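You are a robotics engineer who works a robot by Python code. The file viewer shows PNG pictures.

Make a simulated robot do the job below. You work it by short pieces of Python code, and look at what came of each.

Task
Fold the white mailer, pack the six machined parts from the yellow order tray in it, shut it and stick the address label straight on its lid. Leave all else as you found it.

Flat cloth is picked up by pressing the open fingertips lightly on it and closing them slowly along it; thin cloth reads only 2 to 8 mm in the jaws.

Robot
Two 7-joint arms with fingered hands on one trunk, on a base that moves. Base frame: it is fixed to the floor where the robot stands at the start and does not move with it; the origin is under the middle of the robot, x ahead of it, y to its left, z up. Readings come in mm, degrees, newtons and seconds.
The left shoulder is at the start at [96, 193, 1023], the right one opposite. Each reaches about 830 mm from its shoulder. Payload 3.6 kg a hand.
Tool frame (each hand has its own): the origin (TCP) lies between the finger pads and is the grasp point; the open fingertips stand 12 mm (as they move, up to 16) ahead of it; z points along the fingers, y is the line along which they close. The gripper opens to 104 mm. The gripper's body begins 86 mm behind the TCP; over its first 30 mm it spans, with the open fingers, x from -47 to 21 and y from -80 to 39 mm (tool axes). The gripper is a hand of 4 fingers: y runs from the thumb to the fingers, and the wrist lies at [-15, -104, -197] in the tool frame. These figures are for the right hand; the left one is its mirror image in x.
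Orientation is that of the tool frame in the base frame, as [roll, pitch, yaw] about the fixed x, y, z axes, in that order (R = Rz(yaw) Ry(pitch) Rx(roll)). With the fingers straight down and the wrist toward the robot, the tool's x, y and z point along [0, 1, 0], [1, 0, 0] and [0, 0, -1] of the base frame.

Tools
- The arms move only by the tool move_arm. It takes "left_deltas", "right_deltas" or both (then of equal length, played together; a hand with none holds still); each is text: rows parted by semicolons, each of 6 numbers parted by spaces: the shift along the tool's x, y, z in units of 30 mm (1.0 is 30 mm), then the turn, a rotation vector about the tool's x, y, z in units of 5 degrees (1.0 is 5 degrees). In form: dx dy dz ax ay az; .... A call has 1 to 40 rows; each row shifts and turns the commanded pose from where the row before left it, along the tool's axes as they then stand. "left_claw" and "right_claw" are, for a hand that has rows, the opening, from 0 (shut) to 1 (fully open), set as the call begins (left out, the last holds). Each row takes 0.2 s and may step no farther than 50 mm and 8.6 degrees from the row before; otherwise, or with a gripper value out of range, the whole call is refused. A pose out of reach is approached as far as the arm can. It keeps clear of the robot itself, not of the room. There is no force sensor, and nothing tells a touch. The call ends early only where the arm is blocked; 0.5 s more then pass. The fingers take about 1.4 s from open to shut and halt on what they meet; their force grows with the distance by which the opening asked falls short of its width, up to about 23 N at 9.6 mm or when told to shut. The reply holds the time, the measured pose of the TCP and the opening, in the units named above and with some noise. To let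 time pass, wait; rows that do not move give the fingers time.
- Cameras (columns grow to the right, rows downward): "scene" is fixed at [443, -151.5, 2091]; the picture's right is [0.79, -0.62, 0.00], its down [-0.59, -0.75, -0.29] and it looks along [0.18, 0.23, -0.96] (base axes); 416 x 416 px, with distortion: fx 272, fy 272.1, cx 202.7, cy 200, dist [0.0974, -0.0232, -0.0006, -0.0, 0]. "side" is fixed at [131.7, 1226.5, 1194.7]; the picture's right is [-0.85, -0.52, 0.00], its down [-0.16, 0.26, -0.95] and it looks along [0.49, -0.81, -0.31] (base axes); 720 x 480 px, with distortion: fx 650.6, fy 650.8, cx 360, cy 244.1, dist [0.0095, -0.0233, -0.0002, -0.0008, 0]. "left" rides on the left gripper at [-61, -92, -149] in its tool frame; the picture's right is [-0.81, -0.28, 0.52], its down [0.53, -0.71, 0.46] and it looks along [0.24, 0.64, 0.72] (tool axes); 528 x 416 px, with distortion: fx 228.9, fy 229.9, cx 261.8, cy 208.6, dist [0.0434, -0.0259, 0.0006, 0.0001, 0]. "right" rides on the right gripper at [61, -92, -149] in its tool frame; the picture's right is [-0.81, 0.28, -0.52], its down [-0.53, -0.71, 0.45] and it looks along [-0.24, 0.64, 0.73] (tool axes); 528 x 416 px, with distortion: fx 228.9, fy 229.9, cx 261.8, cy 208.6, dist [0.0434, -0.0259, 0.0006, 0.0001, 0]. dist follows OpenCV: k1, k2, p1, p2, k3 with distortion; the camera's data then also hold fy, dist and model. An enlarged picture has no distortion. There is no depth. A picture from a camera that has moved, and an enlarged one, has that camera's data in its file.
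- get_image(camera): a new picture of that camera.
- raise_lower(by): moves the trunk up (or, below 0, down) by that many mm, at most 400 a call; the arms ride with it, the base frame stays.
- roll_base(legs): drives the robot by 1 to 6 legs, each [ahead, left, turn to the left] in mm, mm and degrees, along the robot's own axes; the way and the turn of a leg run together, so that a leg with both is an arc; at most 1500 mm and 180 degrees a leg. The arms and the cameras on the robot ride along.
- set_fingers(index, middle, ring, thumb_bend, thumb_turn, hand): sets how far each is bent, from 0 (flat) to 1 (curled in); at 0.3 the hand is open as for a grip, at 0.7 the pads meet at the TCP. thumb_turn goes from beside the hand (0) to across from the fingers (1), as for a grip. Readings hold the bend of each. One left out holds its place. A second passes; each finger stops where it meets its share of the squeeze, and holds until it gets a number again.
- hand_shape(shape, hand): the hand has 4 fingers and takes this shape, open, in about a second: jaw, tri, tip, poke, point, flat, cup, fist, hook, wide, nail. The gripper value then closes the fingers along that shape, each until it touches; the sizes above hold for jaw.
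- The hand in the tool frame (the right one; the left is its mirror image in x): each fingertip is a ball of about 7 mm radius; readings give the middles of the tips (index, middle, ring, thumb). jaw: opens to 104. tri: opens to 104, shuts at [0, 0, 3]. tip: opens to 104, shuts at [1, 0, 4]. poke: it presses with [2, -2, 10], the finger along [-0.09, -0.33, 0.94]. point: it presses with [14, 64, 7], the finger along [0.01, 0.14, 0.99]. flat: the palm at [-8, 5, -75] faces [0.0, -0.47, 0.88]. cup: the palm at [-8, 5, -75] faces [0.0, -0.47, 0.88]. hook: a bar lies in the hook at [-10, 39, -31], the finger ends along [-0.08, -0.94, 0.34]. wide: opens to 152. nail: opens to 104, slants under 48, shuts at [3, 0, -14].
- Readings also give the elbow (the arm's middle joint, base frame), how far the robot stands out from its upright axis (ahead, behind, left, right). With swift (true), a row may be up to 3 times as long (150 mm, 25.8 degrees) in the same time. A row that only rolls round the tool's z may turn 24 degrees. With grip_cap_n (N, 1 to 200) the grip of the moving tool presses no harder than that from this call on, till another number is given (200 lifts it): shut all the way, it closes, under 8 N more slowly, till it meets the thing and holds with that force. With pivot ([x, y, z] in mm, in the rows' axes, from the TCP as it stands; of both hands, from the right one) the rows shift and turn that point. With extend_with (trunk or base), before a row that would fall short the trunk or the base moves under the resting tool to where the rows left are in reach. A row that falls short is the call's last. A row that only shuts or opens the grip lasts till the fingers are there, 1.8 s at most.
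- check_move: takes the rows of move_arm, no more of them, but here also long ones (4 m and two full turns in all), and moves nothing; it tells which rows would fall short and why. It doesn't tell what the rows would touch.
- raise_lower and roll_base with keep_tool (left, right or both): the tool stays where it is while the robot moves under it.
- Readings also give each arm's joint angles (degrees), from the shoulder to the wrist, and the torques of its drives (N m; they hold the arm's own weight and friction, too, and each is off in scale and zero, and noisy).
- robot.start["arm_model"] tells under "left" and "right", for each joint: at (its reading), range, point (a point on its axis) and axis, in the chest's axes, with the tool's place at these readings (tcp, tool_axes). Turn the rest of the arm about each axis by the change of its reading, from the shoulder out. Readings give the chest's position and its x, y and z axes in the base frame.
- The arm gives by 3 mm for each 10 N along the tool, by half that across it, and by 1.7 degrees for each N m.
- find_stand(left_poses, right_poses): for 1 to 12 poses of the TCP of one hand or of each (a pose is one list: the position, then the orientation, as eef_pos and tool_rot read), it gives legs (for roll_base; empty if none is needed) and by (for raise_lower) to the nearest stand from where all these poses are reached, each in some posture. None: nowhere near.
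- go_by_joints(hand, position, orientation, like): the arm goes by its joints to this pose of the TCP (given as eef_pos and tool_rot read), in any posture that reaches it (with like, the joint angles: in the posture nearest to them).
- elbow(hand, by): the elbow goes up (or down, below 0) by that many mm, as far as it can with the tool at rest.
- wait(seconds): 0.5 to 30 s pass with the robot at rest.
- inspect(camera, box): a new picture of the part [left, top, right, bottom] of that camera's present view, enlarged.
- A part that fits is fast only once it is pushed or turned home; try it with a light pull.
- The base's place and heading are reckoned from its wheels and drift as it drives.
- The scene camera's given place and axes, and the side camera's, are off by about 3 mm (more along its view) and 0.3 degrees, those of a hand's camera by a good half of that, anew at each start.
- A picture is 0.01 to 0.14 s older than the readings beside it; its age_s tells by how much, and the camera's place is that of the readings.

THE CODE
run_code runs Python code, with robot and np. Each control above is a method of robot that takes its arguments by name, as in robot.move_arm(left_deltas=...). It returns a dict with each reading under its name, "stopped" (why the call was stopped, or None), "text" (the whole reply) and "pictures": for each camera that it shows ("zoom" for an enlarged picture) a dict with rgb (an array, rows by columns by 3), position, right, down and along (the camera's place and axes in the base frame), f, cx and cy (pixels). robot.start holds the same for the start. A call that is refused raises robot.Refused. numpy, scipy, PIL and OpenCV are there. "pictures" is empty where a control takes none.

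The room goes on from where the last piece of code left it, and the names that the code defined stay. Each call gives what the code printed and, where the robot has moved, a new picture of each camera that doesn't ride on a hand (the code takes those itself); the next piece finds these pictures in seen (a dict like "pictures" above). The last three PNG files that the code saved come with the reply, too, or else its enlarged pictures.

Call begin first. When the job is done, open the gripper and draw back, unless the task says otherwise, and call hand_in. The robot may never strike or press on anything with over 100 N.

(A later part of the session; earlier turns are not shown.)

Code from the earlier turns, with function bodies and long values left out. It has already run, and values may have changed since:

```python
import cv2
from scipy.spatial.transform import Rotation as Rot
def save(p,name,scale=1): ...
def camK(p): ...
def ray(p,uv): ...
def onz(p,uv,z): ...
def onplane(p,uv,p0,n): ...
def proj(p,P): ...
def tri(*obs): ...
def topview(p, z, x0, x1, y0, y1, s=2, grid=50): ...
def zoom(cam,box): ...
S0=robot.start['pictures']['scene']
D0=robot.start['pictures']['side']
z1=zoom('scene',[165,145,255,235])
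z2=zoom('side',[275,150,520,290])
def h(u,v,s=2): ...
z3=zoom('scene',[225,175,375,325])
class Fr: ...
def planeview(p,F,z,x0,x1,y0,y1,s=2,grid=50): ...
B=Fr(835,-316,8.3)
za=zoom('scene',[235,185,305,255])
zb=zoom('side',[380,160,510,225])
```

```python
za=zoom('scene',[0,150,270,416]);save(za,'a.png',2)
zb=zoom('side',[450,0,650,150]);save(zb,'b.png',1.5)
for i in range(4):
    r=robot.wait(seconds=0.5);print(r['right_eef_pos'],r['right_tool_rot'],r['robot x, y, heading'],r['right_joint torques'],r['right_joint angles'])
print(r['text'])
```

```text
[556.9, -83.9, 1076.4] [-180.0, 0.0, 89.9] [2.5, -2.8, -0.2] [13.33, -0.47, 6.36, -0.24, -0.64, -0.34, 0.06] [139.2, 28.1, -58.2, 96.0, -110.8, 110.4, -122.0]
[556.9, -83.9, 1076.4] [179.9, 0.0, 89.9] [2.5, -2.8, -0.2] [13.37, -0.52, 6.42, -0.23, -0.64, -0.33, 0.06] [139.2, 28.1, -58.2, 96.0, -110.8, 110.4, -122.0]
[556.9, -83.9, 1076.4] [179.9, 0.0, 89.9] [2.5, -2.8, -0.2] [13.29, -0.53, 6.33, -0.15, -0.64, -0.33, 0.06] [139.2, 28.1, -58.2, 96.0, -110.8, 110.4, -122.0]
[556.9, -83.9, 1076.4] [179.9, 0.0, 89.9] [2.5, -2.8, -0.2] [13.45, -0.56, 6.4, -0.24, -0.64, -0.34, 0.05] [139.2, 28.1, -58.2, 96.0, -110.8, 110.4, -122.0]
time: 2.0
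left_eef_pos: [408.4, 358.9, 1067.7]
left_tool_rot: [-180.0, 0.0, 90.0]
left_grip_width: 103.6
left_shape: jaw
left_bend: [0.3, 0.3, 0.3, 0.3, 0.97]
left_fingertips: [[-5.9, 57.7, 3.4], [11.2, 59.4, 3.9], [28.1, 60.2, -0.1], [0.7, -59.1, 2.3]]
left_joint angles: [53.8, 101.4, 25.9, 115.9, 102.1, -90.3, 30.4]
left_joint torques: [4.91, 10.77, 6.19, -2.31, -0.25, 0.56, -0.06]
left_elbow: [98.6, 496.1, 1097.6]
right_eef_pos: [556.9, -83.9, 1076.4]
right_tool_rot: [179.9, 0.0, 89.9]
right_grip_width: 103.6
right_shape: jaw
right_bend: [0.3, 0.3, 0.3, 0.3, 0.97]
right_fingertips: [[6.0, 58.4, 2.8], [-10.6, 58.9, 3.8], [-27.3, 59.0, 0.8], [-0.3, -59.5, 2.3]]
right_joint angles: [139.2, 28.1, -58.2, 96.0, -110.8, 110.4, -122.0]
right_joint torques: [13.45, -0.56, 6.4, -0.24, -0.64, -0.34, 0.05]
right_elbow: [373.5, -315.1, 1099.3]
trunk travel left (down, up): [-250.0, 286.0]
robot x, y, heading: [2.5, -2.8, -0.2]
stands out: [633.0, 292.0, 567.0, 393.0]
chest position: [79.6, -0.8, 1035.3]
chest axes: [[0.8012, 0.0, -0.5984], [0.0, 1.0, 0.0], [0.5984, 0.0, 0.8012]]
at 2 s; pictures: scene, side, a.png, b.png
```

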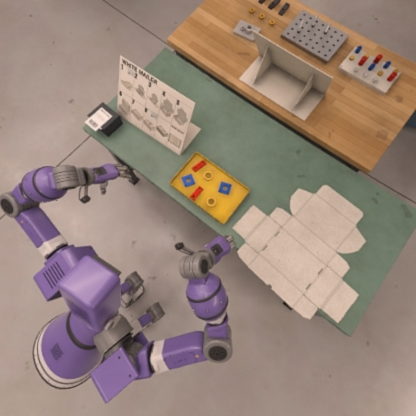

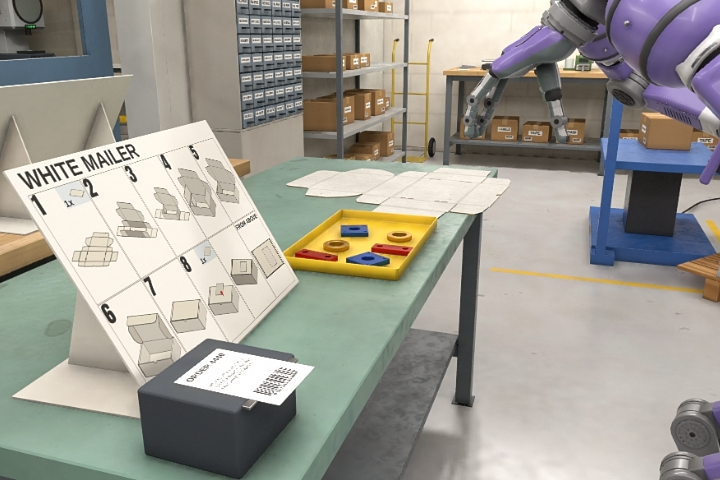

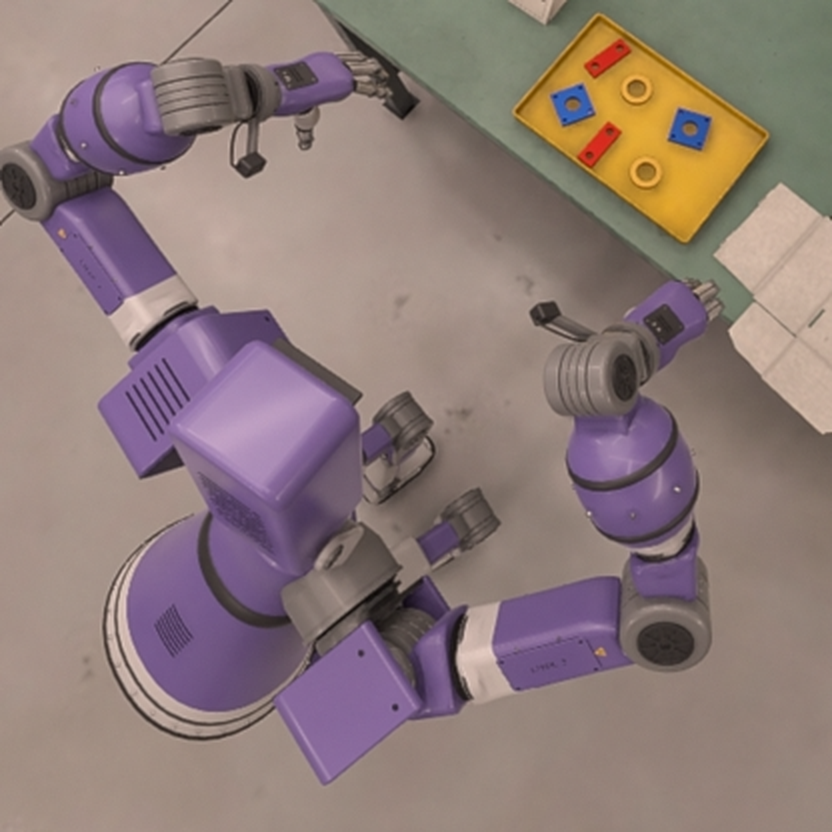

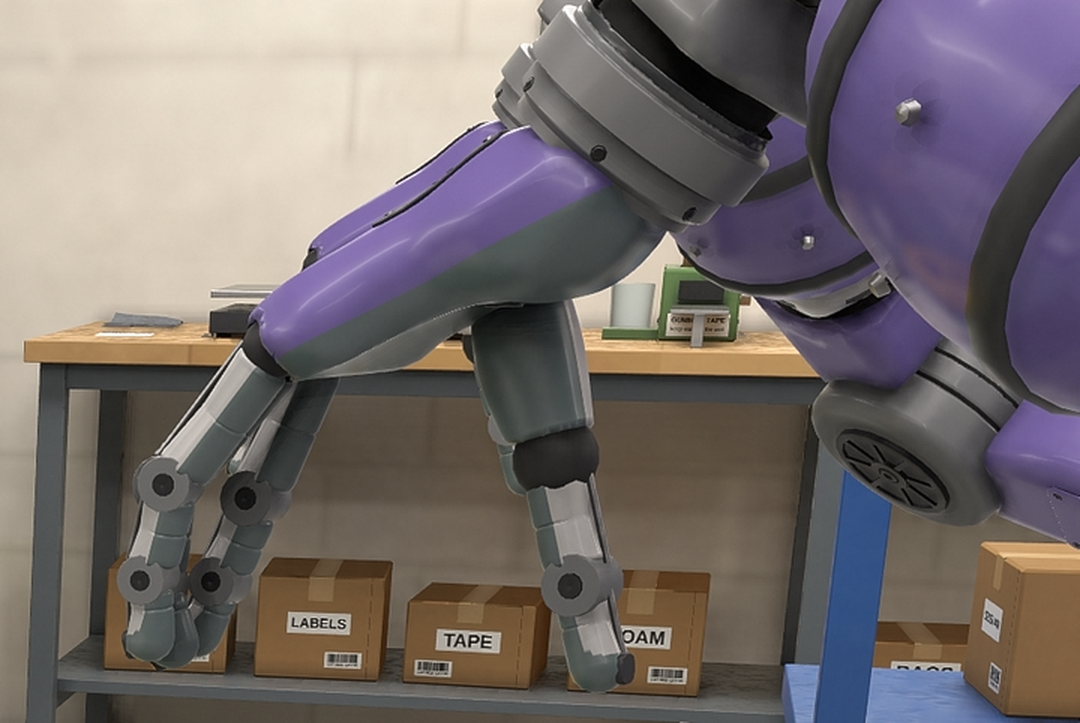

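```python
def hold(n): return ';'.join(['0 0 0 0 0 0']*n)
ims=[]
def handshot():
    z=zoom('side',[455,20,595,150]);return z
for sh,cl in [('nail',1),('nail',0.45),('nail',0.2),('nail',0.0),('jaw',0.0),('poke',None),('point',None),('flat',None),('hook',None)]:
    r=robot.hand_shape(shape=sh,hand='left')
    if cl is not None: r=robot.move_arm(left_deltas=hold(1),left_claw=cl)
    print(sh,cl,r['left_grip_width'],r['left_bend'],r['left_fingertips'],r['left_eef_pos'])
    z=handshot();ims.append(cv2.resize(z['rgb'],(500,int(500*z['rgb'].shape[0]/z['rgb'].shape[1]))))
save(np.vstack([np.hstack(ims[i*3:i*3+3]) for i in range(3)]),'a.png')
r=robot.hand_shape(shape='jaw',hand='left')
```

```text
nail 1 97.7 [0.31, 0.93, 0.95, 0.3, 0.97] [[0.4, 58.3, 1.5], [8.7, -3.8, -47.2], [24.8, -8.5, -55.7], [-0.2, -60.3, 2.0]] [408.4, 358.9, 1067.7]
nail 0.45 47.7 [0.62, 0.93, 0.95, 0.39, 1.0] [[-1.0, 30.3, -14.0], [8.7, -3.8, -47.2], [24.7, -7.1, -56.0], [-0.6, -30.9, -14.5]] [408.4, 358.9, 1067.7]
nail 0.2 21.4 [0.72, 0.93, 0.95, 0.5, 1.0] [[-2.9, 17.3, -14.7], [8.7, -3.8, -47.2], [24.8, -6.3, -53.9], [-2.4, -17.9, -15.3]] [408.4, 358.9, 1067.7]
nail 0.0 0.0 [0.76, 0.93, 0.95, 0.51, 1.0] [[-3.7, 4.7, -12.8], [8.7, -3.8, -47.2], [24.8, -6.3, -53.9], [-1.8, -7.4, -15.3]] [408.4, 358.9, 1067.7]
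jaw 0.0 20.6 [0.36, 0.71, 0.7, 0.72, 1.0] [[-4.7, 47.1, 5.7], [10.4, 3.1, 4.6], [28.0, 8.1, -0.2], [-0.1, -1.4, 2.5]] [408.4, 358.9, 1067.8]
poke None 0.0 [0.68, 0.89, 0.93, 1.0, 0.96] [[-1.2, 6.2, 3.4], [9.2, -2.7, -40.8], [25.4, -7.6, -51.6], [-10.1, 0.8, -39.2]] [408.4, 358.9, 1067.8]
point None 0.0 [0.28, 0.96, 0.97, 0.96, 0.59] [[-13.6, 64.0, -1.5], [8.9, -7.4, -52.6], [24.9, -9.4, -59.5], [-18.7, 33.3, -26.5]] [408.4, 358.9, 1067.8]
flat None 96.2 [0.02, 0.06, 0.08, 0.34, 0.17] [[-12.4, 94.0, -22.9], [11.1, 97.8, -11.8], [32.7, 89.6, -15.8], [-42.0, 56.6, -46.3]] [408.5, 358.9, 1067.7]
hook None 40.0 [0.55, 0.49, 0.51, 0.74, 0.11] [[-7.2, 35.8, -13.0], [9.7, 40.0, -8.4], [28.7, 35.9, -12.8], [-45.9, 50.8, -42.2]] [408.4, 358.9, 1067.8]
at 29 s; pictures: scene, side, a.png
```

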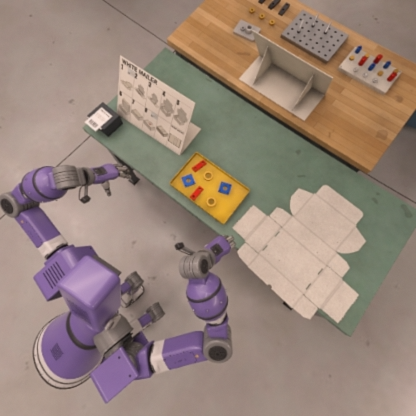

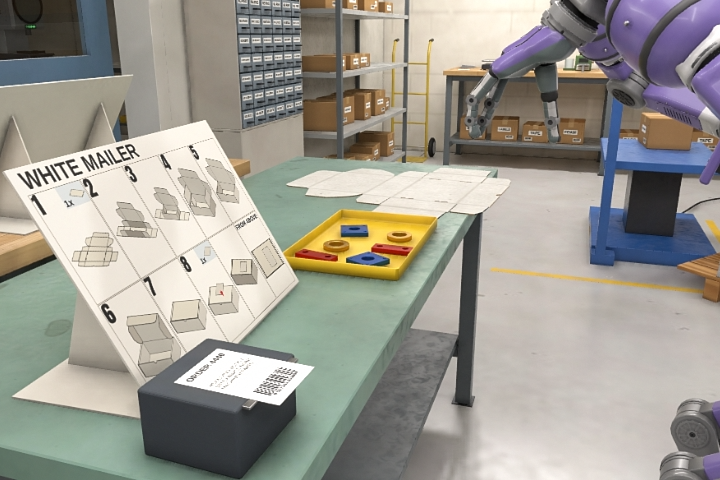

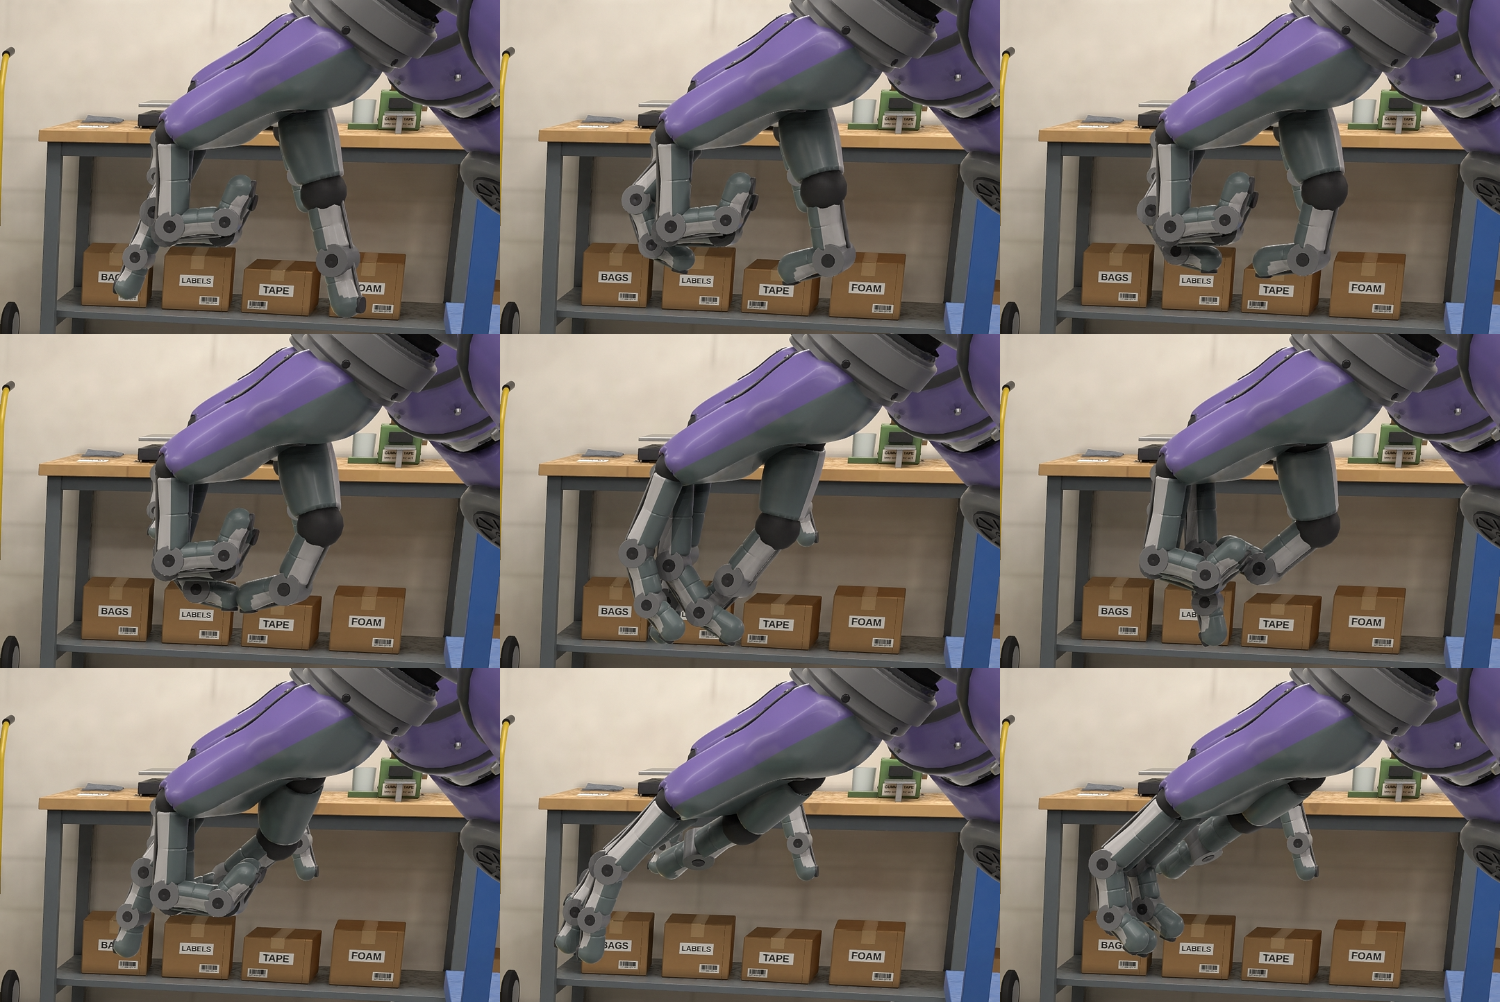

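```python
print(tri((S0,(133,279)),(D0,(693,428))))
print('leg foot',tri((S0,(288,303)),(D0,(463,403))))
AM=robot.start['arm_model']
ST={'r':robot.wait(seconds=0.5)}
print(ST['r']['left_fingertips'])
def rpy2R(e): return Rot.from_euler('xyz',e,degrees=True).as_matrix()
def R2rpy(R): return Rot.from_matrix(R).as_euler('xyz',degrees=True)
def rv(v): return Rot.from_rotvec(np.radians(v)).as_matrix()
def meas(hd,r=None):
    r=r or ST['r'];return np.array(r[hd+'_eef_pos'],float),rpy2R(r[hd+'_tool_rot'])
def chest(r=None):
    r=r or ST['r'];return np.array(r['chest position'],float),np.array(r['chest axes'],float).T
def fk(hd,q,full=False):
    m=AM[hd];Rr=np.eye(3);t=np.zeros(3);pts=[];axs=[]
    for i in range(7):
        a=np.array(m['axis'][i]);a=a/np.linalg.norm(a);p=np.array(m['point'][i])
        pts.append(Rr@p+t);axs.append(Rr@a)
        Ri=rv(a*(q[i]-m['at'][i]));t=Rr@(p-Ri@p)+t;Rr=Rr@Ri
    P=Rr@np.array(m['tcp'])+t;Rt=Rr@np.array(m['tool_axes']).T
    return (P,Rt,np.array(pts),np.array(axs)) if full else (P,Rt)
for hd in ['left','right']:
    c,C=chest();P,Rt,pts,axs=fk(hd,ST['r'][hd+'_joint angles'],True)
    print(c+C@P,R2rpy(C@Rt));print(pts@C.T+c);print(np.round(axs@C.T,2).tolist());print((pts-P)@Rt)
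```

```text
(array([155.6, 104.2, 545.8]), [10.995476318195324, 10.995476318195331])
leg foot (array([ 845.3, -618.8,   -9.5]), [1.4560096162975817, 1.456009616297392])
[[-6.0, 57.0, 3.1], [10.3, 58.9, 4.8], [27.6, 59.4, 0.0], [0.3, -60.3, 2.2]]
[ 408.7  358.9 1068.8] [-180.    0.   90.]
[[  95.6  123.8 1023.3]
 [  95.6  191.8 1023.3]
 [  90.2  283.6 1041. ]
 [  99.   495.2 1101.9]
 [ 170.1  473.1 1163.7]
 [ 304.4  374.  1266.1]
 [ 337.4  374.  1222.1]]
[[0.0, -1.0, 0.0], [0.96, 0.0, 0.29], [0.06, -0.98, -0.19], [0.68, 0.18, -0.72], [-0.69, 0.51, -0.52], [-0.4, -0.86, -0.3], [-0.6, 0.0, 0.8]]
[[-235.1 -313.    45.8]
 [-167.1 -313.    45.8]
 [ -75.4 -318.4   28.1]
 [ 136.2 -309.8  -33. ]
 [ 114.1 -238.7  -94.7]
 [  15.  -104.5 -197.2]
 [  15.   -71.4 -153.3]]
[ 556.5  -85.8 1076.8] [179.9  -0.   90. ]
[[  95.6 -125.4 1023.3]
 [  95.6 -193.4 1023.3]
 [ 176.3 -237.5 1041.2]
 [ 372.5 -318.5 1100.2]
 [ 415.4 -256.6 1160.8]
 [ 451.8 -100.9 1273.9]
 [ 485.  -100.9 1230.1]]
[[0.0, -1.0, 0.0], [0.22, 0.0, -0.98], [0.86, -0.47, 0.19], [-0.43, -0.46, 0.78], [0.19, 0.79, 0.58], [-0.68, 0.53, -0.51], [0.6, 0.0, -0.8]]
[[ -39.3 -461.    52.9]
 [-107.3 -461.1   52.8]
 [-151.5 -380.4   35.1]
 [-232.6 -184.2  -23.7]
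 [-170.7 -141.1  -84.2]
 [ -15.  -104.5 -197.2]
 [ -15.   -71.4 -153.3]]
at 30 s; pictures: scene, side
```

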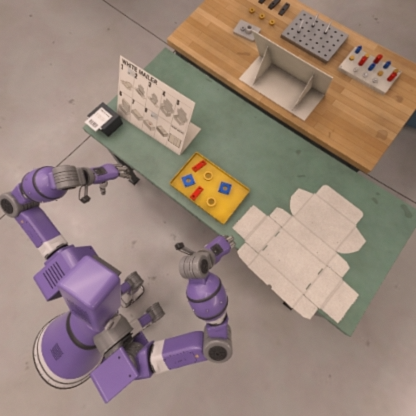

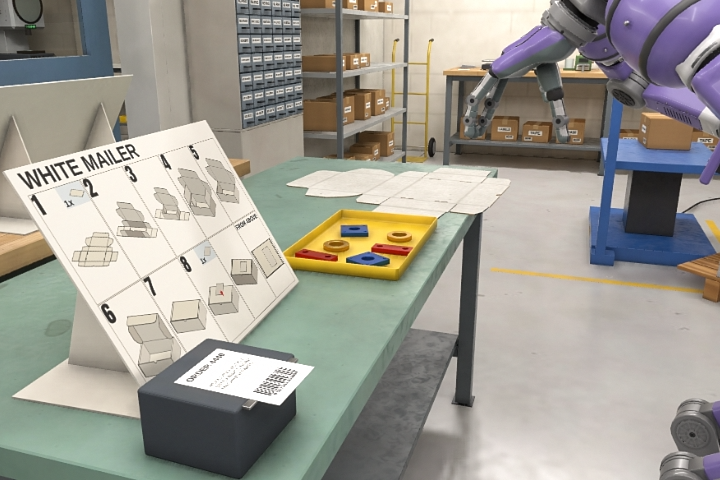

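```python
CMD={}
def upd(r):
    ST['r']=r
    if r.get('stopped'): print('STOPPED:',r['stopped'])
    return r
def sync(*hs):
    for hd in hs or ('left','right'): CMD[hd]=meas(hd)
sync()
def ang(Ra,Rb): return np.degrees(np.linalg.norm(Rot.from_matrix(Ra.T@Rb).as_rotvec()))
def interp(a,b,n):
    w=Rot.from_matrix(a[1].T@b[1]).as_rotvec()
    return [(a[0]+(b[0]-a[0])*k/n,a[1]@Rot.from_rotvec(w*k/n).as_matrix()) for k in range(1,n+1)]
def nsteps(a,b,step,astep): return max(1,int(np.ceil(max(np.linalg.norm(b[0]-a[0])/step,ang(a[1],b[1])/astep)-1e-6)))
def rows(start,poses):
    out=[];P,Rr=start
    for Q,S in poses:
        d=Rr.T@(Q-P)/30;a=np.degrees(Rot.from_matrix(Rr.T@S).as_rotvec())/5
        out.append(' '.join('%.5f'%x for x in np.r_[d,a]));P,Rr=Q,S
    return ';'.join(out)
def dense(left=None,right=None,step=25,astep=6):
    W={k:([v] if isinstance(v,tuple) else v) for k,v in (('left',left),('right',right)) if v is not None}
    W={k:[(np.array(p,float),np.array(R_,float)) for p,R_ in v] for k,v in W.items()}
    m=max(len(v) for v in W.values())
    for k in W: W[k]=W[k]+[W[k][-1]]*(m-len(W[k]))
    cur={k:CMD[k] for k in W};D={k:[] for k in W}
    for i in range(m):
        n=max(nsteps(cur[k],W[k][i],step,astep) for k in W)
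        for k in W: D[k]+=interp(cur[k],W[k][i],n);cur[k]=W[k][i]
    return D
def err(hd):
    P,Rr=meas(hd);return P-CMD[hd][0],ang(Rr,CMD[hd][1])
def mv(left=None,right=None,step=25,astep=6,lc=None,rc=None,quiet=False,**kw):
    D=dense(left,right,step,astep);n=len(next(iter(D.values())))
    for i in range(0,n,40):
        a=dict(kw)
        for k in D: a[k+'_deltas']=rows(CMD[k],D[k][i:i+40])
        if lc is not None: a['left_claw']=lc
        if rc is not None: a['right_claw']=rc
        r=upd(robot.move_arm(**a))
        for k in D: CMD[k]=D[k][i:i+40][-1]
        bad=[k for k in D if np.linalg.norm(err(k)[0])>12 or err(k)[1]>6]
        if r['stopped'] or bad:
            print('!! short',bad,[ (k,err(k)) for k in D]);print(r['text'][:400]);sync(*D.keys());raise RuntimeError('move fell short')
    if not quiet:
        for k in D: print(k,'at',B.l(meas(k)[0]),'err',err(k)[0]@B.R,'%.1f'%err(k)[1],'w',r[k+'_grip_width'],'q',np.round(r[k+'_joint angles']).astype(int))
    return r
def chk(left=None,right=None,step=60,astep=15):
    D=dense(left,right,step,astep)
    r=robot.check_move(**{k+'_deltas':rows(CMD[k],D[k]) for k in D});return r['text']
def claw(hd,v,**kw):
    r=upd(robot.move_arm(**{hd+'_deltas':hold(1),hd+'_claw':v},**kw));print(hd,'width',r[hd+'_grip_width'],r[hd+'_bend']);return r
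def shape(hd,s): return upd(robot.hand_shape(shape=s,hand=hd))
def fing(hd,**k): 
    r=upd(robot.set_fingers(hand=hd,**k));print(r[hd+'_bend'],r[hd+'_fingertips']);return r
def tips(hd):
    P,Rr=meas(hd);return np.array(ST['r'][hd+'_fingertips'])@Rr.T+P
def cam(c): return robot.get_image(camera=c)['pictures'][c]
r=upd(robot.raise_lower(by=180));print(r['text'])
```

```text
time: 32.6
left_eef_pos: [408.4, 360.0, 1248.0]
left_tool_rot: [-179.8, 0.1, 90.1]
left_grip_width: 97.9
left_shape: jaw
left_bend: [0.31, 0.3, 0.3, 0.33, 0.97]
left_fingertips: [[-6.0, 57.0, 3.1], [10.3, 58.9, 4.8], [27.6, 59.4, 0.0], [0.3, -60.3, 2.2]]
left_joint angles: [37.9, 111.5, 21.4, 110.2, 106.9, -79.0, 27.1]
left_joint torques: [6.04, 10.98, 6.89, -3.07, -0.15, 0.52, -0.05]
left_elbow: [64.4, 478.4, 1324.7]
right_eef_pos: [556.8, -85.4, 1255.5]
right_tool_rot: [-179.8, 0.1, 89.9]
right_grip_width: 103.6
right_shape: jaw
right_bend: [0.3, 0.3, 0.3, 0.3, 0.97]
right_fingertips: [[6.0, 58.4, 2.8], [-10.6, 58.9, 3.8], [-27.3, 59.0, 0.8], [-0.3, -59.5, 2.3]]
right_joint angles: [134.9, 28.0, -68.7, 87.2, -106.5, 101.5, -125.5]
right_joint torques: [14.18, -1.17, 6.88, -0.66, -0.61, -0.28, 0.04]
right_elbow: [333.5, -317.3, 1302.0]
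trunk travel left (down, up): [-430.0, 106.0]
robot x, y, heading: [2.5, -2.8, -0.2]
stands out: [633.0, 260.0, 554.0, 390.0]
chest position: [45.1, 1.2, 1204.8]
chest axes: [[0.9008, 0.0, -0.4342], [0.0, 1.0, 0.0], [0.4342, 0.0, 0.9008]]
at 33 s; pictures: scene, side
```

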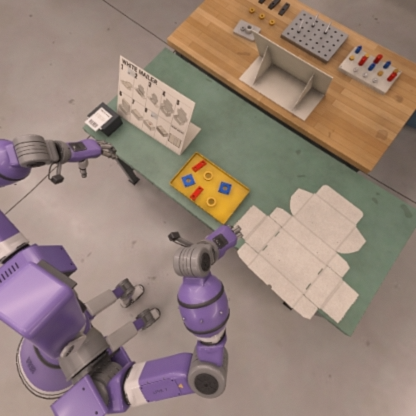

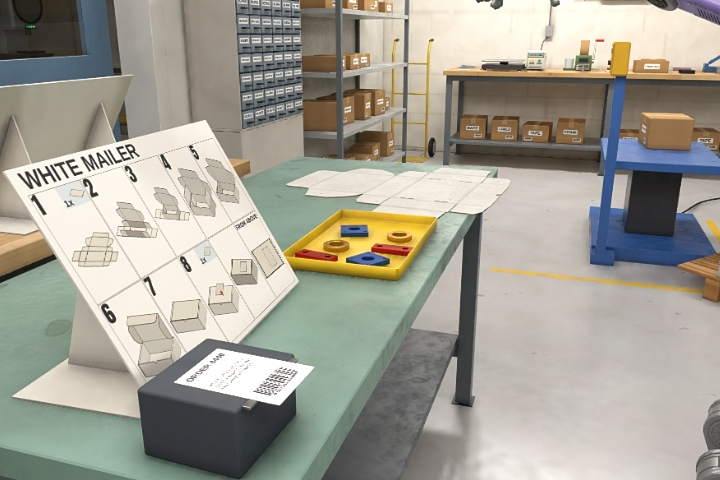

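```python
def drive_to(x,y,hdg,**kw):
    x0,y0,h0=ST['r']['robot x, y, heading'];d=rv([0,0,-h0])@np.array([x-x0,y-y0,0])
    r=upd(robot.roll_base(legs=[[float(d[0]),float(d[1]),0],[0,0,float(hdg-h0)]] if abs(hdg-h0)>0.3 else [[float(d[0]),float(d[1]),0]],**kw));sync();print(r['robot x, y, heading']);return r
p=B.w([-520,0,0]);r=drive_to(p[0],p[1],8.3);print(r['text'])
```

```text
[335.2, -386.7, 8.7]
time: 37.3
left_eef_pos: [679.3, 29.4, 1248.6]
left_tool_rot: [-180.0, 0.0, 98.7]
left_grip_width: 97.9
left_shape: jaw
left_bend: [0.31, 0.3, 0.3, 0.33, 0.97]
left_fingertips: [[-6.0, 57.0, 3.1], [10.3, 58.9, 4.8], [27.6, 59.4, 0.0], [0.3, -60.3, 2.2]]
left_joint angles: [38.1, 111.3, 21.3, 110.2, 106.7, -79.0, 27.0]
left_joint torques: [5.15, 11.05, 6.78, -3.1, -0.14, 0.6, -0.09]
left_elbow: [322.2, 95.5, 1322.8]
right_eef_pos: [894.4, -387.4, 1255.8]
right_tool_rot: [-179.9, 0.1, 98.8]
right_grip_width: 103.6
right_shape: jaw
right_bend: [0.3, 0.3, 0.3, 0.3, 0.97]
right_fingertips: [[6.0, 58.4, 2.8], [-10.6, 58.9, 3.8], [-27.3, 59.0, 0.8], [-0.3, -59.5, 2.3]]
right_joint angles: [135.0, 28.0, -68.7, 87.3, -106.6, 101.5, -125.4]
right_joint torques: [13.37, -0.37, 6.86, -0.24, -0.58, -0.47, 0.06]
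right_elbow: [706.0, -649.1, 1300.6]
trunk travel left (down, up): [-428.0, 108.0]
robot x, y, heading: [335.2, -386.7, 8.7]
stands out: [633.0, 260.0, 553.0, 391.0]
chest position: [375.9, -381.6, 1204.3]
chest axes: [[0.8902, 0.1375, -0.4343], [-0.1524, 0.9883, 0.0004], [0.4293, 0.0659, 0.9007]]
at 37 s; pictures: scene, side
```

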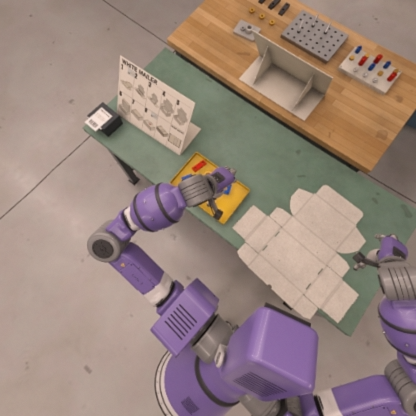

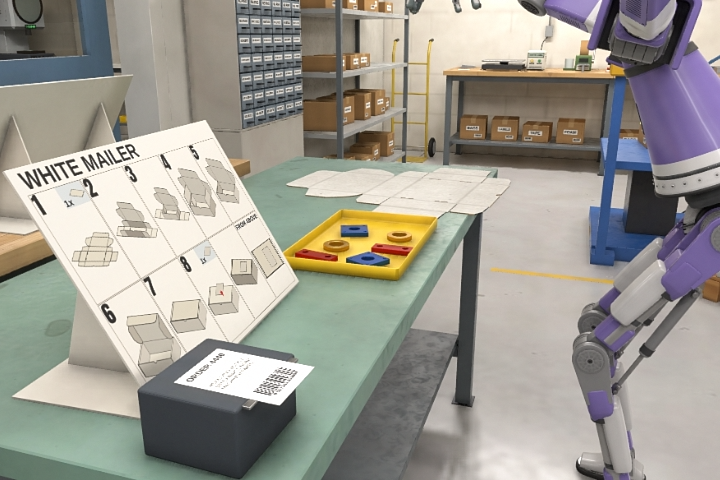

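```python
R0=np.array([[0,1,0],[1,0,0],[0,0,-1.]]).T
def ori(yaw=0,pitch=0,roll=0,F=None):
    # yaw: heading of tool y in frame; pitch>0: fingers tilt toward that heading; roll: about heading (roll>0: fingers tilt to the left)
    F=F or B
    return F.R@rv([0,0,yaw])@rv([roll,0,0])@rv([0,-pitch,0])@R0
def pose(p,yaw=0,pitch=0,roll=0,off=(0,0,0),F=None):
    F=F or B;Rr=ori(yaw,pitch,roll,F);return (F.w(p)-Rr@np.array(off,float),Rr)
a=pose([-60,200,1020],-20);b=pose([-60,-200,1020],20)
print(chk(left=a,right=b))
mv(left=a,right=b,step=35,lc=1,rc=1)
L=cam('left');R=cam('right');save(np.hstack([L['rgb'],R['rgb']]),'a.png',1.5)
save(np.hstack([planeview(p,B,801,-200,430,-330,330,s=1.2) for p in (L,R)]),'b.png')
```

```text
every row is in reach
left fingertips at the last pose, as now bent (base frame): [[802.0, -144.0, 1016.0], [807.0, -127.0, 1015.0], [811.0, -112.0, 1019.0], [689.0, -114.0, 1017.0]]
right fingertips at the last pose, as now bent (base frame): [[853.0, -490.0, 1017.0], [861.0, -504.0, 1016.0], [870.0, -519.0, 1020.0], [752.0, -550.0, 1017.0]]
left at [ -59.5  199.4 1019.7] err [ 0.5 -0.6 -0.3] 0.3 w 97.9 q [ -7 125  26 131  71 -36  58]
right at [ -60.6 -199.6 1020. ] err [-0.6  0.4  0. ] 0.2 w 103.9 q [ 102   73  -70  132 -112   69 -138]
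at 40 s; pictures: scene, side, a.png, b.png
```

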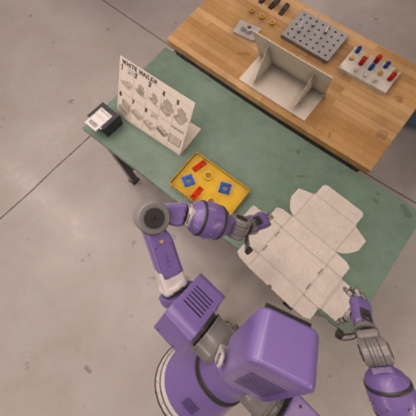

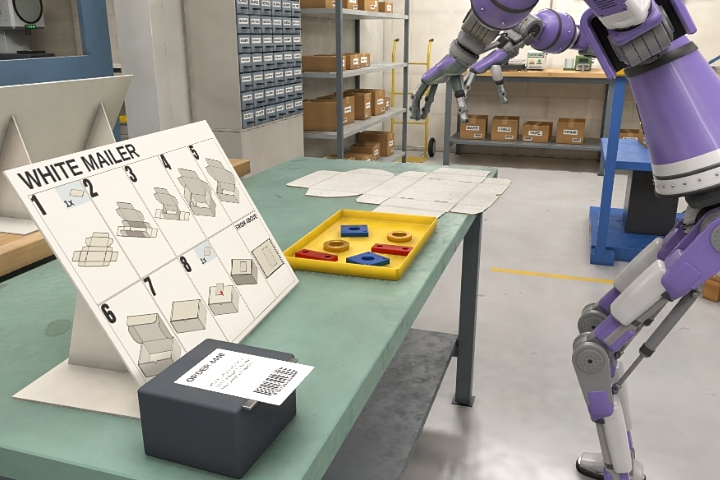

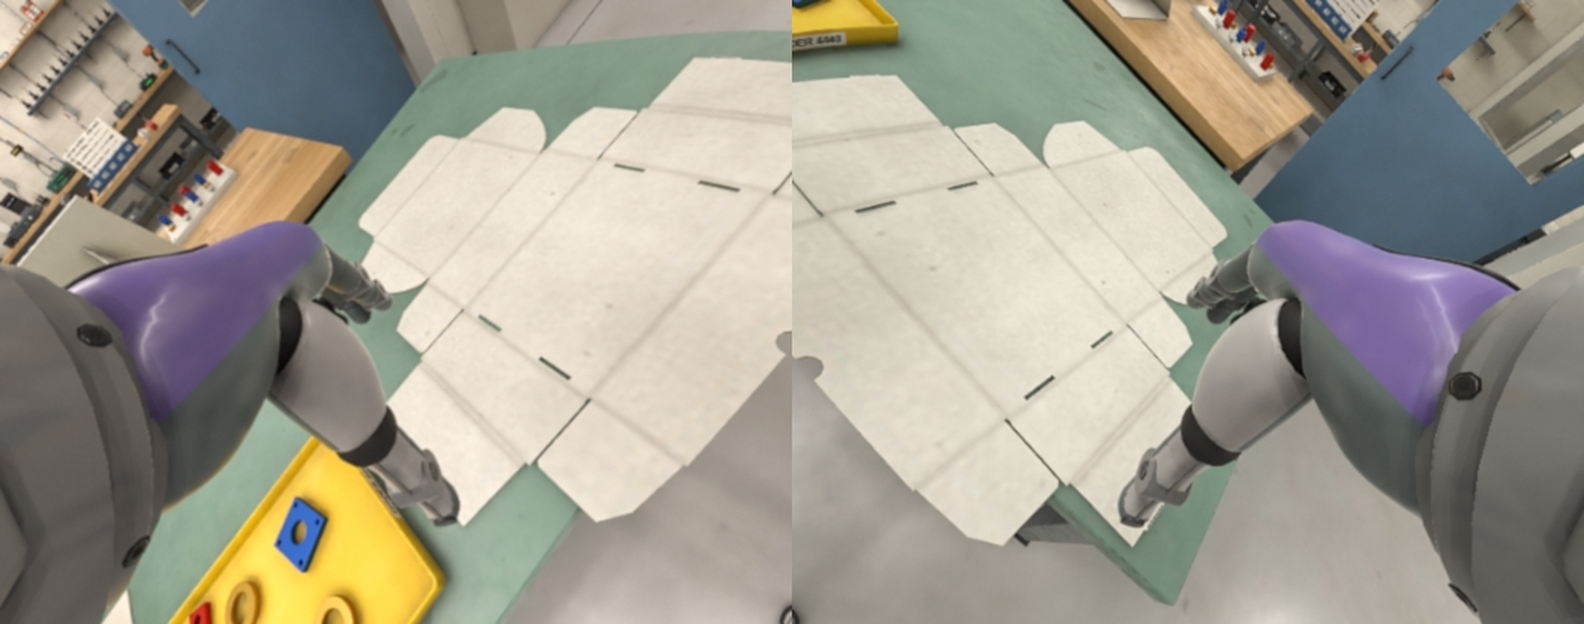

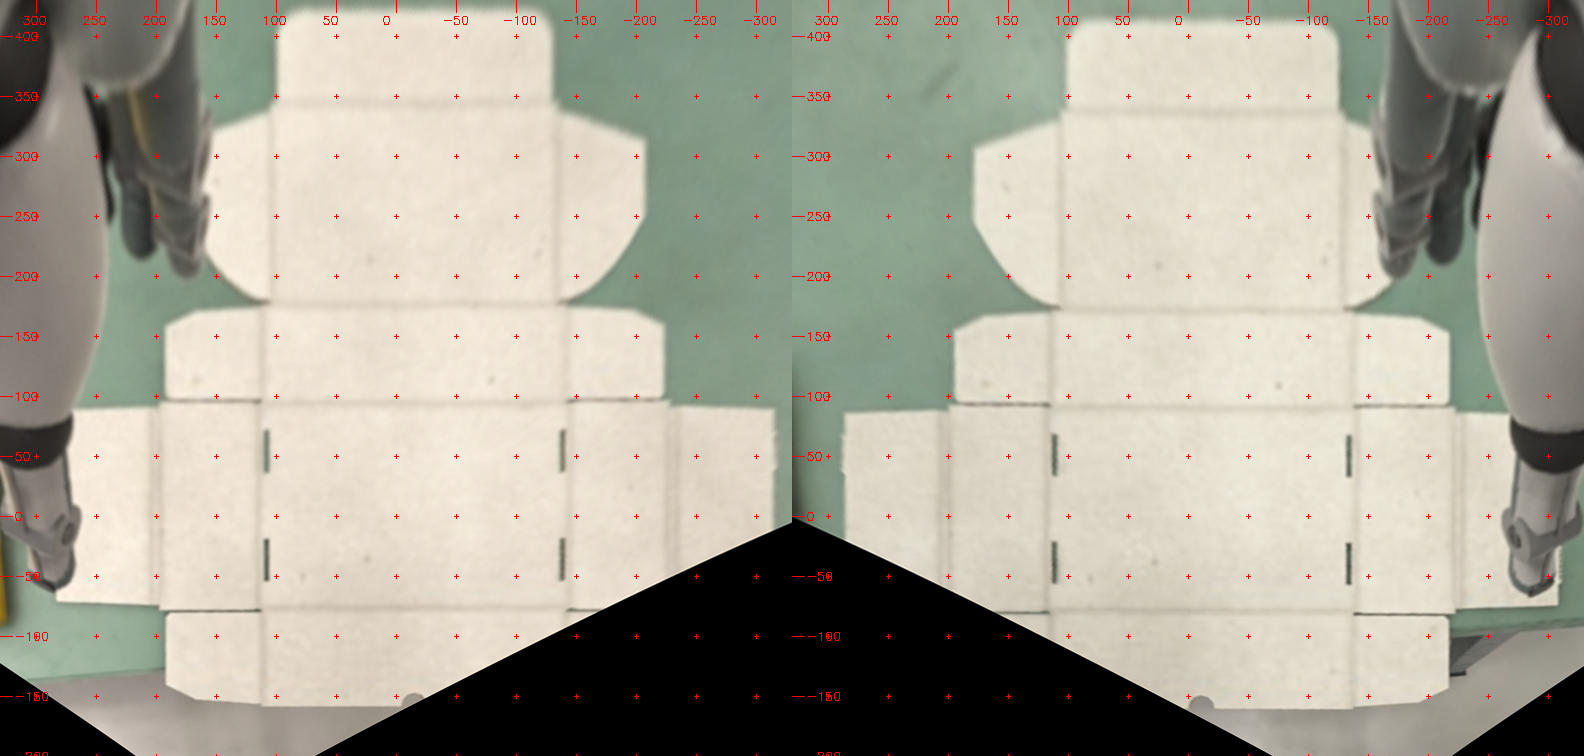

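```python
def h15(u,v): return h(u,v,1.5)
sl=[tri((L,h15(*a)),(R,h15(b[0]-792,b[1]))) for a,b in [((490,323),(962,186)),((555,368),(876,206)),((629,167),(1101,339)),((719,186),(1039,387))]]
for s in sl: print(B.l(s[0]),s[1])
def gj(hd,ps,like=None):
    a=dict(hand=hd,position=[float(x) for x in ps[0]],orientation=[float(x) for x in R2rpy(ps[1])])
    if like is not None: a['like']=[float(x) for x in like]
    r=upd(robot.go_by_joints(**a));sync(hd);print(hd,B.l(meas(hd)[0]),np.round(r[hd+'_joint angles']),'elbow',B.l(r[hd+'_elbow']));return r
mv(right=pose([-60,-260,1100],20))
try: gj('right',pose([-60,-260,1100],20),like=[30,90,10,120,80,-50,50])
except robot.Refused as e: print(e)
```

```text
[ 49.3 108.6 804.6] [1.182781896161669, 1.1827818961620022]
[-39.2 108.7 805.3] [0.2536311822661709, 0.2536311822660718]
[  48.8 -133.7  806.3] [2.107628655467263, 2.1076286554674737]
[ -40.  -133.8  805.4] [1.5425876851210427, 1.542587685120892]
right at [ -59.4 -260.6 1101.1] err [ 0.6 -0.6  1.1] 0.3 w 103.9 q [ 109   79  -61  125  -95   75 -153]
right [ -60.9 -260.8 1100.7] [ 14. 113.  20. 125.  97. -50.  27.] elbow [-387.9 -473.6 1316. ]
at 45 s; pictures: scene, side
```

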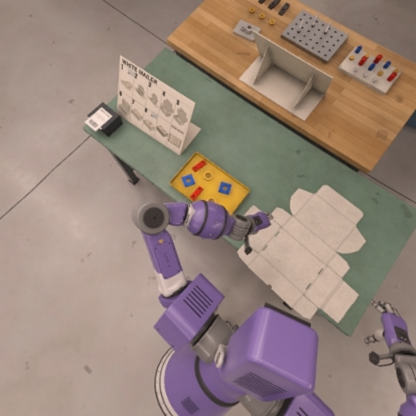

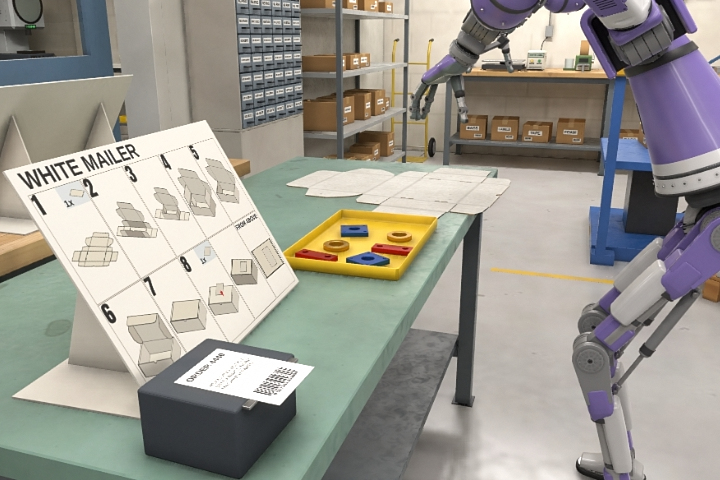

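```python
OFF=B.R@np.array([4.4,-13.2,3.0])
B=Fr(*B.w([4.7,-12.5,0])[:2],8.3)
def fixp(p,c):
    if c in('scene','side'):
        p=dict(p);p['position']=np.array(p['position'])+OFF
    return p
def cam(c): return fixp(robot.get_image(camera=c)['pictures'][c],c)
def zoom(c,box): return fixp(robot.inspect(camera=c,box=[int(b) for b in box])['pictures']['zoom'],c)
def zat(c,P,half,asp=1.0):
    # zoom about a point given in the box frame
    base=fixp(robot.start['pictures'][c],c) if c in('scene','side') else cam(c)
    u,v=proj(base,B.w(P))[0];Hh,Ww=base['rgb'].shape[:2]
    hw=half*asp;u=np.clip(u,hw,Ww-hw);v=np.clip(v,half,Hh-half)
    return zoom(c,[u-hw,v-half,u+hw,v+half])
mv(left=[pose([45,30,900],-70),pose([45,30,830],-70)])
for z in [822,818,816,814,812,810]:
    r=mv(left=pose([45,30,z],-70),quiet=True)
    print(z,B.l(meas('left')[0]),np.round(B.l(tips('left'))[:,2],1),r['left_bend'],r['left_joint torques'])
    if err('left')[0][2]>2.0: break
save(zat('side',[0,0,850],50,1.5),'a.png',1.5)
```

```text
!! short ['left'] [('left', (array([-10.3,  13.6,  79.6]), np.float64(4.202466428086796)))]
time: 47.7
left_eef_pos: [871.4, -277.9, 909.6]
left_tool_rot: [179.9, 0.1, 32.5]
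left_grip_width: 97.9
left_shape: jaw
left_bend: [0.31, 0.3, 0.3, 0.33, 0.97]
left_fingertips: [[-6.0, 57.0, 3.1], [10.3, 58.9, 4.8], [27.6, 59.4, 0.0], [0.3, -60.3, 2.2]]
left_joint angles: [-65.1, 146.8, 75.5, 88.3, 100.4, -39.0, -17.2]
left_joint torques: [17.12, -1.34, 7.98, 0.09, 0.15, 0.68, -0.02]
left_elbow: [
Traceback (most recent call last):
  File "code15", line 16, in <module>
    mv(left=[pose([45,30,900],-70),pose([45,30,830],-70)])
    ~~^^^^^^^^^^^^^^^^^^^^^^^^^^^^^^^^^^^^^^^^^^^^^^^^^^^^
  File "code11", line 44, in mv
    print('!! short',bad,[ (k,err(k)) for k in D]);print(r['text'][:400]);sync(*D.keys());raise RuntimeError('move fell short')
                                                                                          ^^^^^^^^^^^^^^^^^^^^^^^^^^^^^^^^^^^^^
RuntimeError: move fell short
at 48 s; pictures: scene, side
```

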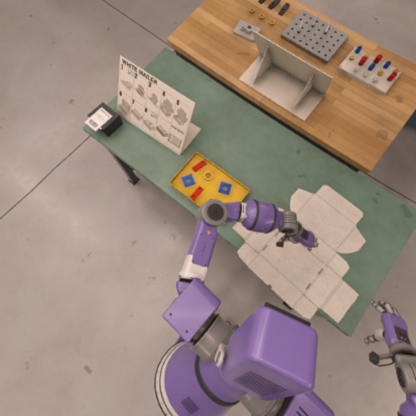

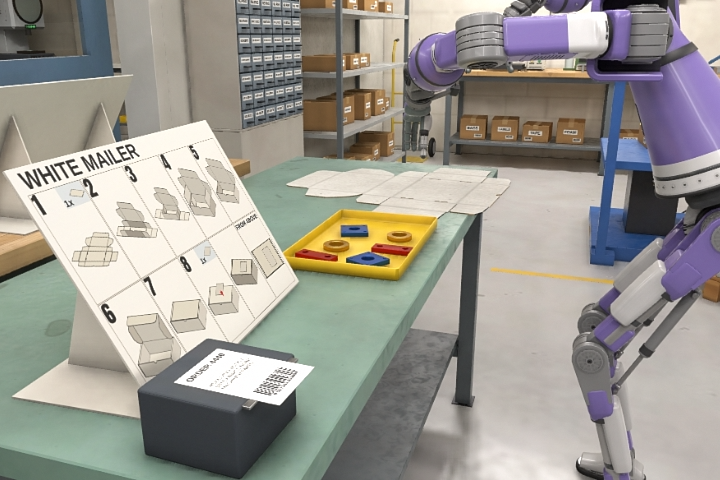

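```python
RNG=np.array(AM['left']['range'],float)
def ik(hd,ps,q0,r=None,iters=60,pull=0.15,ch=None):
    c,C=ch or chest(r);Pt=C.T@(ps[0]-c);Rt=C.T@ps[1];q=np.array(q0,float);mid=RNG.mean(1);half=(RNG[:,1]-RNG[:,0])/2
    for it in range(iters):
        P,Rr,pts,axs=fk(hd,q,True)
        e=np.r_[(Pt-P)/300,Rot.from_matrix(Rt@Rr.T).as_rotvec()]
        J=np.vstack([np.cross(axs,P-pts).T/300,axs.T])
        Ji=J.T@np.linalg.inv(J@J.T+1e-4*np.eye(6))
        x=(q-mid)/half;g=-(x**3)*pull*(1 if it<iters-8 else 0)
        dq=Ji@e+(np.eye(7)-Ji@J)@g
        n=np.abs(dq).max()
        if n>0.4:dq*=0.4/n
        q=np.clip(q+np.degrees(dq),RNG[:,0],RNG[:,1])
    P,Rr,pts,axs=fk(hd,q,True)
    return q,np.linalg.norm(Pt-P)+5*ang(Rt,Rr),np.min(np.minimum(q-RNG[:,0],RNG[:,1]-q)),B.l(c+C@pts[3])
SEEDS=[[90,35,-50,90,60,-60,40],[90,35,-50,90,-110,70,-130],[60,30,-30,90,-60,-40,-40],[20,110,20,110,90,-50,30],[60,30,-30,90,0,-60,0],[60,40,-20,90,110,60,130]]
def iks(hd,ps):
    out=[]
    for s in SEEDS:
        q,e,m,el=ik(hd,ps,s,pull=0.4)
        if e<3 and not any(np.abs(q-o[0]).max()<12 for o in out): out.append((q,m,el))
    out.sort(key=lambda o:-o[1])
    for q,m,el in out: print('  ',np.round(q).astype(int),'margin %.0f'%m,'elbow',np.round(el))
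    return out
print(B.l(chest()[0]))
for nm,hd,ps in [('hold','left',pose([45,30,815],-70)),('hold','left',pose([45,30,815],-20)),('up','left',pose([0,200,1000],-30)),('front','right',pose([-150,-50,790],30,30)),('side','right',pose([0,-300,800],90,0)),('far','right',pose([405,0,800],0,0)),('far','right',pose([330,-190,800],90,0))]:
    print(nm,hd);iks(hd,ps)
```

```text
[-468.7   14.7 1203.2]
hold left
   [ 77  22 -58  74  71 -61 -35] margin 45 elbow [-211.  302. 1018.]
hold left
   [ 73  23 -64  91  28 -66  40] margin 46 elbow [-226.  308. 1002.]
   [  99   26 -101   91 -141   52 -115] margin 23 elbow [-175.  323. 1105.]
up left
   [ 90  59 -58 115  69 -70  21] margin 29 elbow [-283.  463. 1130.]
   [-26 127  42 115  84 -33  32] margin 20 elbow [-282.  448. 1302.]
   [ 105   62  -76  115 -107   62 -156] margin 16 elbow [-285.  471. 1169.]
front right
   [  1  30 -25 127  -1 -25  16] margin 17 elbow [-541. -324.  933.]
   [  5  36 -31 127 -14 -26  34] margin 17 elbow [-519. -351.  943.]
   [ 10  42 -38 127 -25 -28  49] margin 17 elbow [-494. -373.  954.]
side right
   [ 70  45 -41  58  95 -85 -93] margin 30 elbow [-270. -385. 1043.]
   [108   1 121  58  98  92  27] margin 23 elbow [-142. -206. 1138.]
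far right
far right
at 48 s; pictures: none, as the robot has not moved
```

```python
mv(left=pose([0,200,1050],-40),step=30)
NAT=[80,40,-55,105,55,-65,20]
gj('left',pose([-20,220,1050],-30),like=NAT)
gj('right',pose([-20,-220,1050],30),like=NAT)
```

```text
left at [  -1.1  200.1 1049.7] err [-1.1  0.1 -0.3] 0.1 w 97.9 q [-35 120  63 110  98 -47   8]
left [ -20.1  220.2 1051.3] [ 85.  60. -42. 118.  74. -80.  18.] elbow [-292.6  467.  1125.1]
right [ -19.5 -220.6 1050. ] [ 78.  62. -33. 116.  75. -81.  13.] elbow [-304.5 -444.1 1121.2]
at 56 s; pictures: scene, side
```

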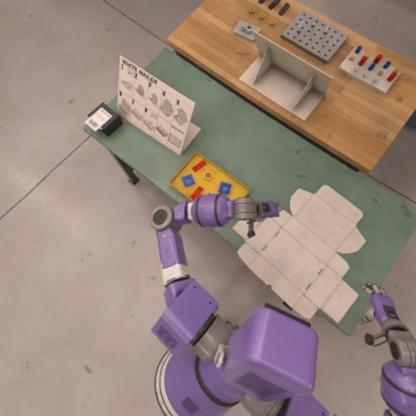

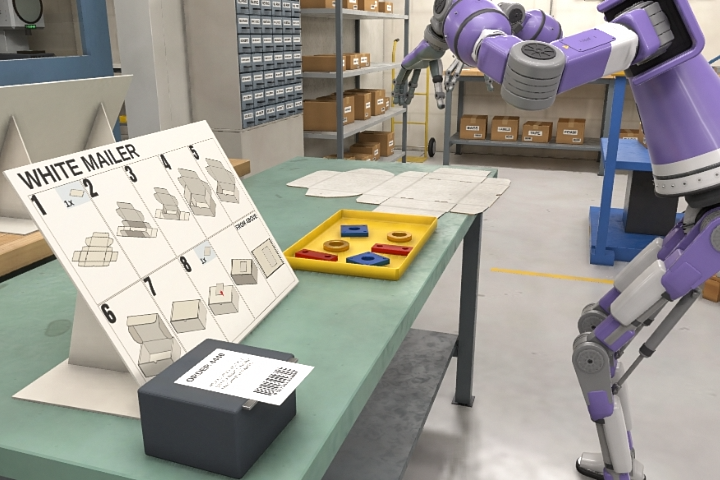

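```python
_mv=mv
def mv(left=None,right=None,check=True,**kw):
    if check:
        D=dense(left,right,kw.get('step',25),kw.get('astep',6));n=len(next(iter(D.values())))
        k=int(np.ceil(n/40));idx=sorted(set(list(range(k-1,n,k))+[n-1]))[-40:]
        t=robot.check_move(**{hd+'_deltas':rows(CMD[hd],[D[hd][i] for i in idx]) for hd in D})['text']
        if not t.startswith('every row is in reach'):
            print(t);raise RuntimeError('not in reach')
    return _mv(left,right,**kw)
mv(left=[pose([45,30,900],-70),pose([45,30,830],-70)])
for z in [822,818,816,814,812,810]:
    r=mv(left=pose([45,30,z],-70),quiet=True)
    print(z,B.l(meas('left')[0]),np.round(B.l(tips('left'))[:,2],1),r['left_bend'],r['left_joint torques'])
    if err('left')[0][2]>2.0: break
save(zat('side',[0,0,850],50,1.5),'a.png',1.5)
```

```text
left at [ 43.9  29.1 829. ] err [-1.1 -0.9 -1. ] 0.5 w 97.9 q [ 78  23 -60  75  73 -61 -33]
822 [ 44.4  29.2 820.7] [817.6 815.7 820.3 818.6] [0.31, 0.3, 0.3, 0.33, 0.97] [15.66, -0.75, 6.65, 3.62, 0.46, 0.6, -0.1]
818 [ 45.1  31.1 817. ] [814.  812.1 816.8 814.8] [0.31, 0.3, 0.3, 0.33, 0.97] [15.91, -0.6, 6.35, 3.85, 0.39, 0.56, -0.06]
816 [ 43.9  30.  814.6] [811.6 809.8 814.5 812.3] [0.31, 0.3, 0.3, 0.33, 0.97] [15.18, -0.54, 6.21, 3.59, 0.39, 0.51, -0.09]
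814 [ 43.5  30.3 814.2] [811.2 809.4 814.1 811.9] [0.31, 0.3, 0.3, 0.33, 0.97] [13.97, 0.37, 5.59, 3.0, 0.35, 0.21, -0.1]
812 [ 44.2  29.3 813.2] [810.7 809.  813.7 810.4] [0.31, 0.3, 0.3, 0.33, 0.97] [12.98, 0.08, 4.87, 2.93, 0.26, 0.11, -0.12]
810 [ 44.   29.8 813.4] [811.3 810.6 814.3 810.1] [0.31, 0.3, 0.3, 0.33, 0.97] [11.58, -0.5, 3.55, 1.97, -0.09, -0.07, -0.09]
at 63 s; pictures: scene, side, a.png
```

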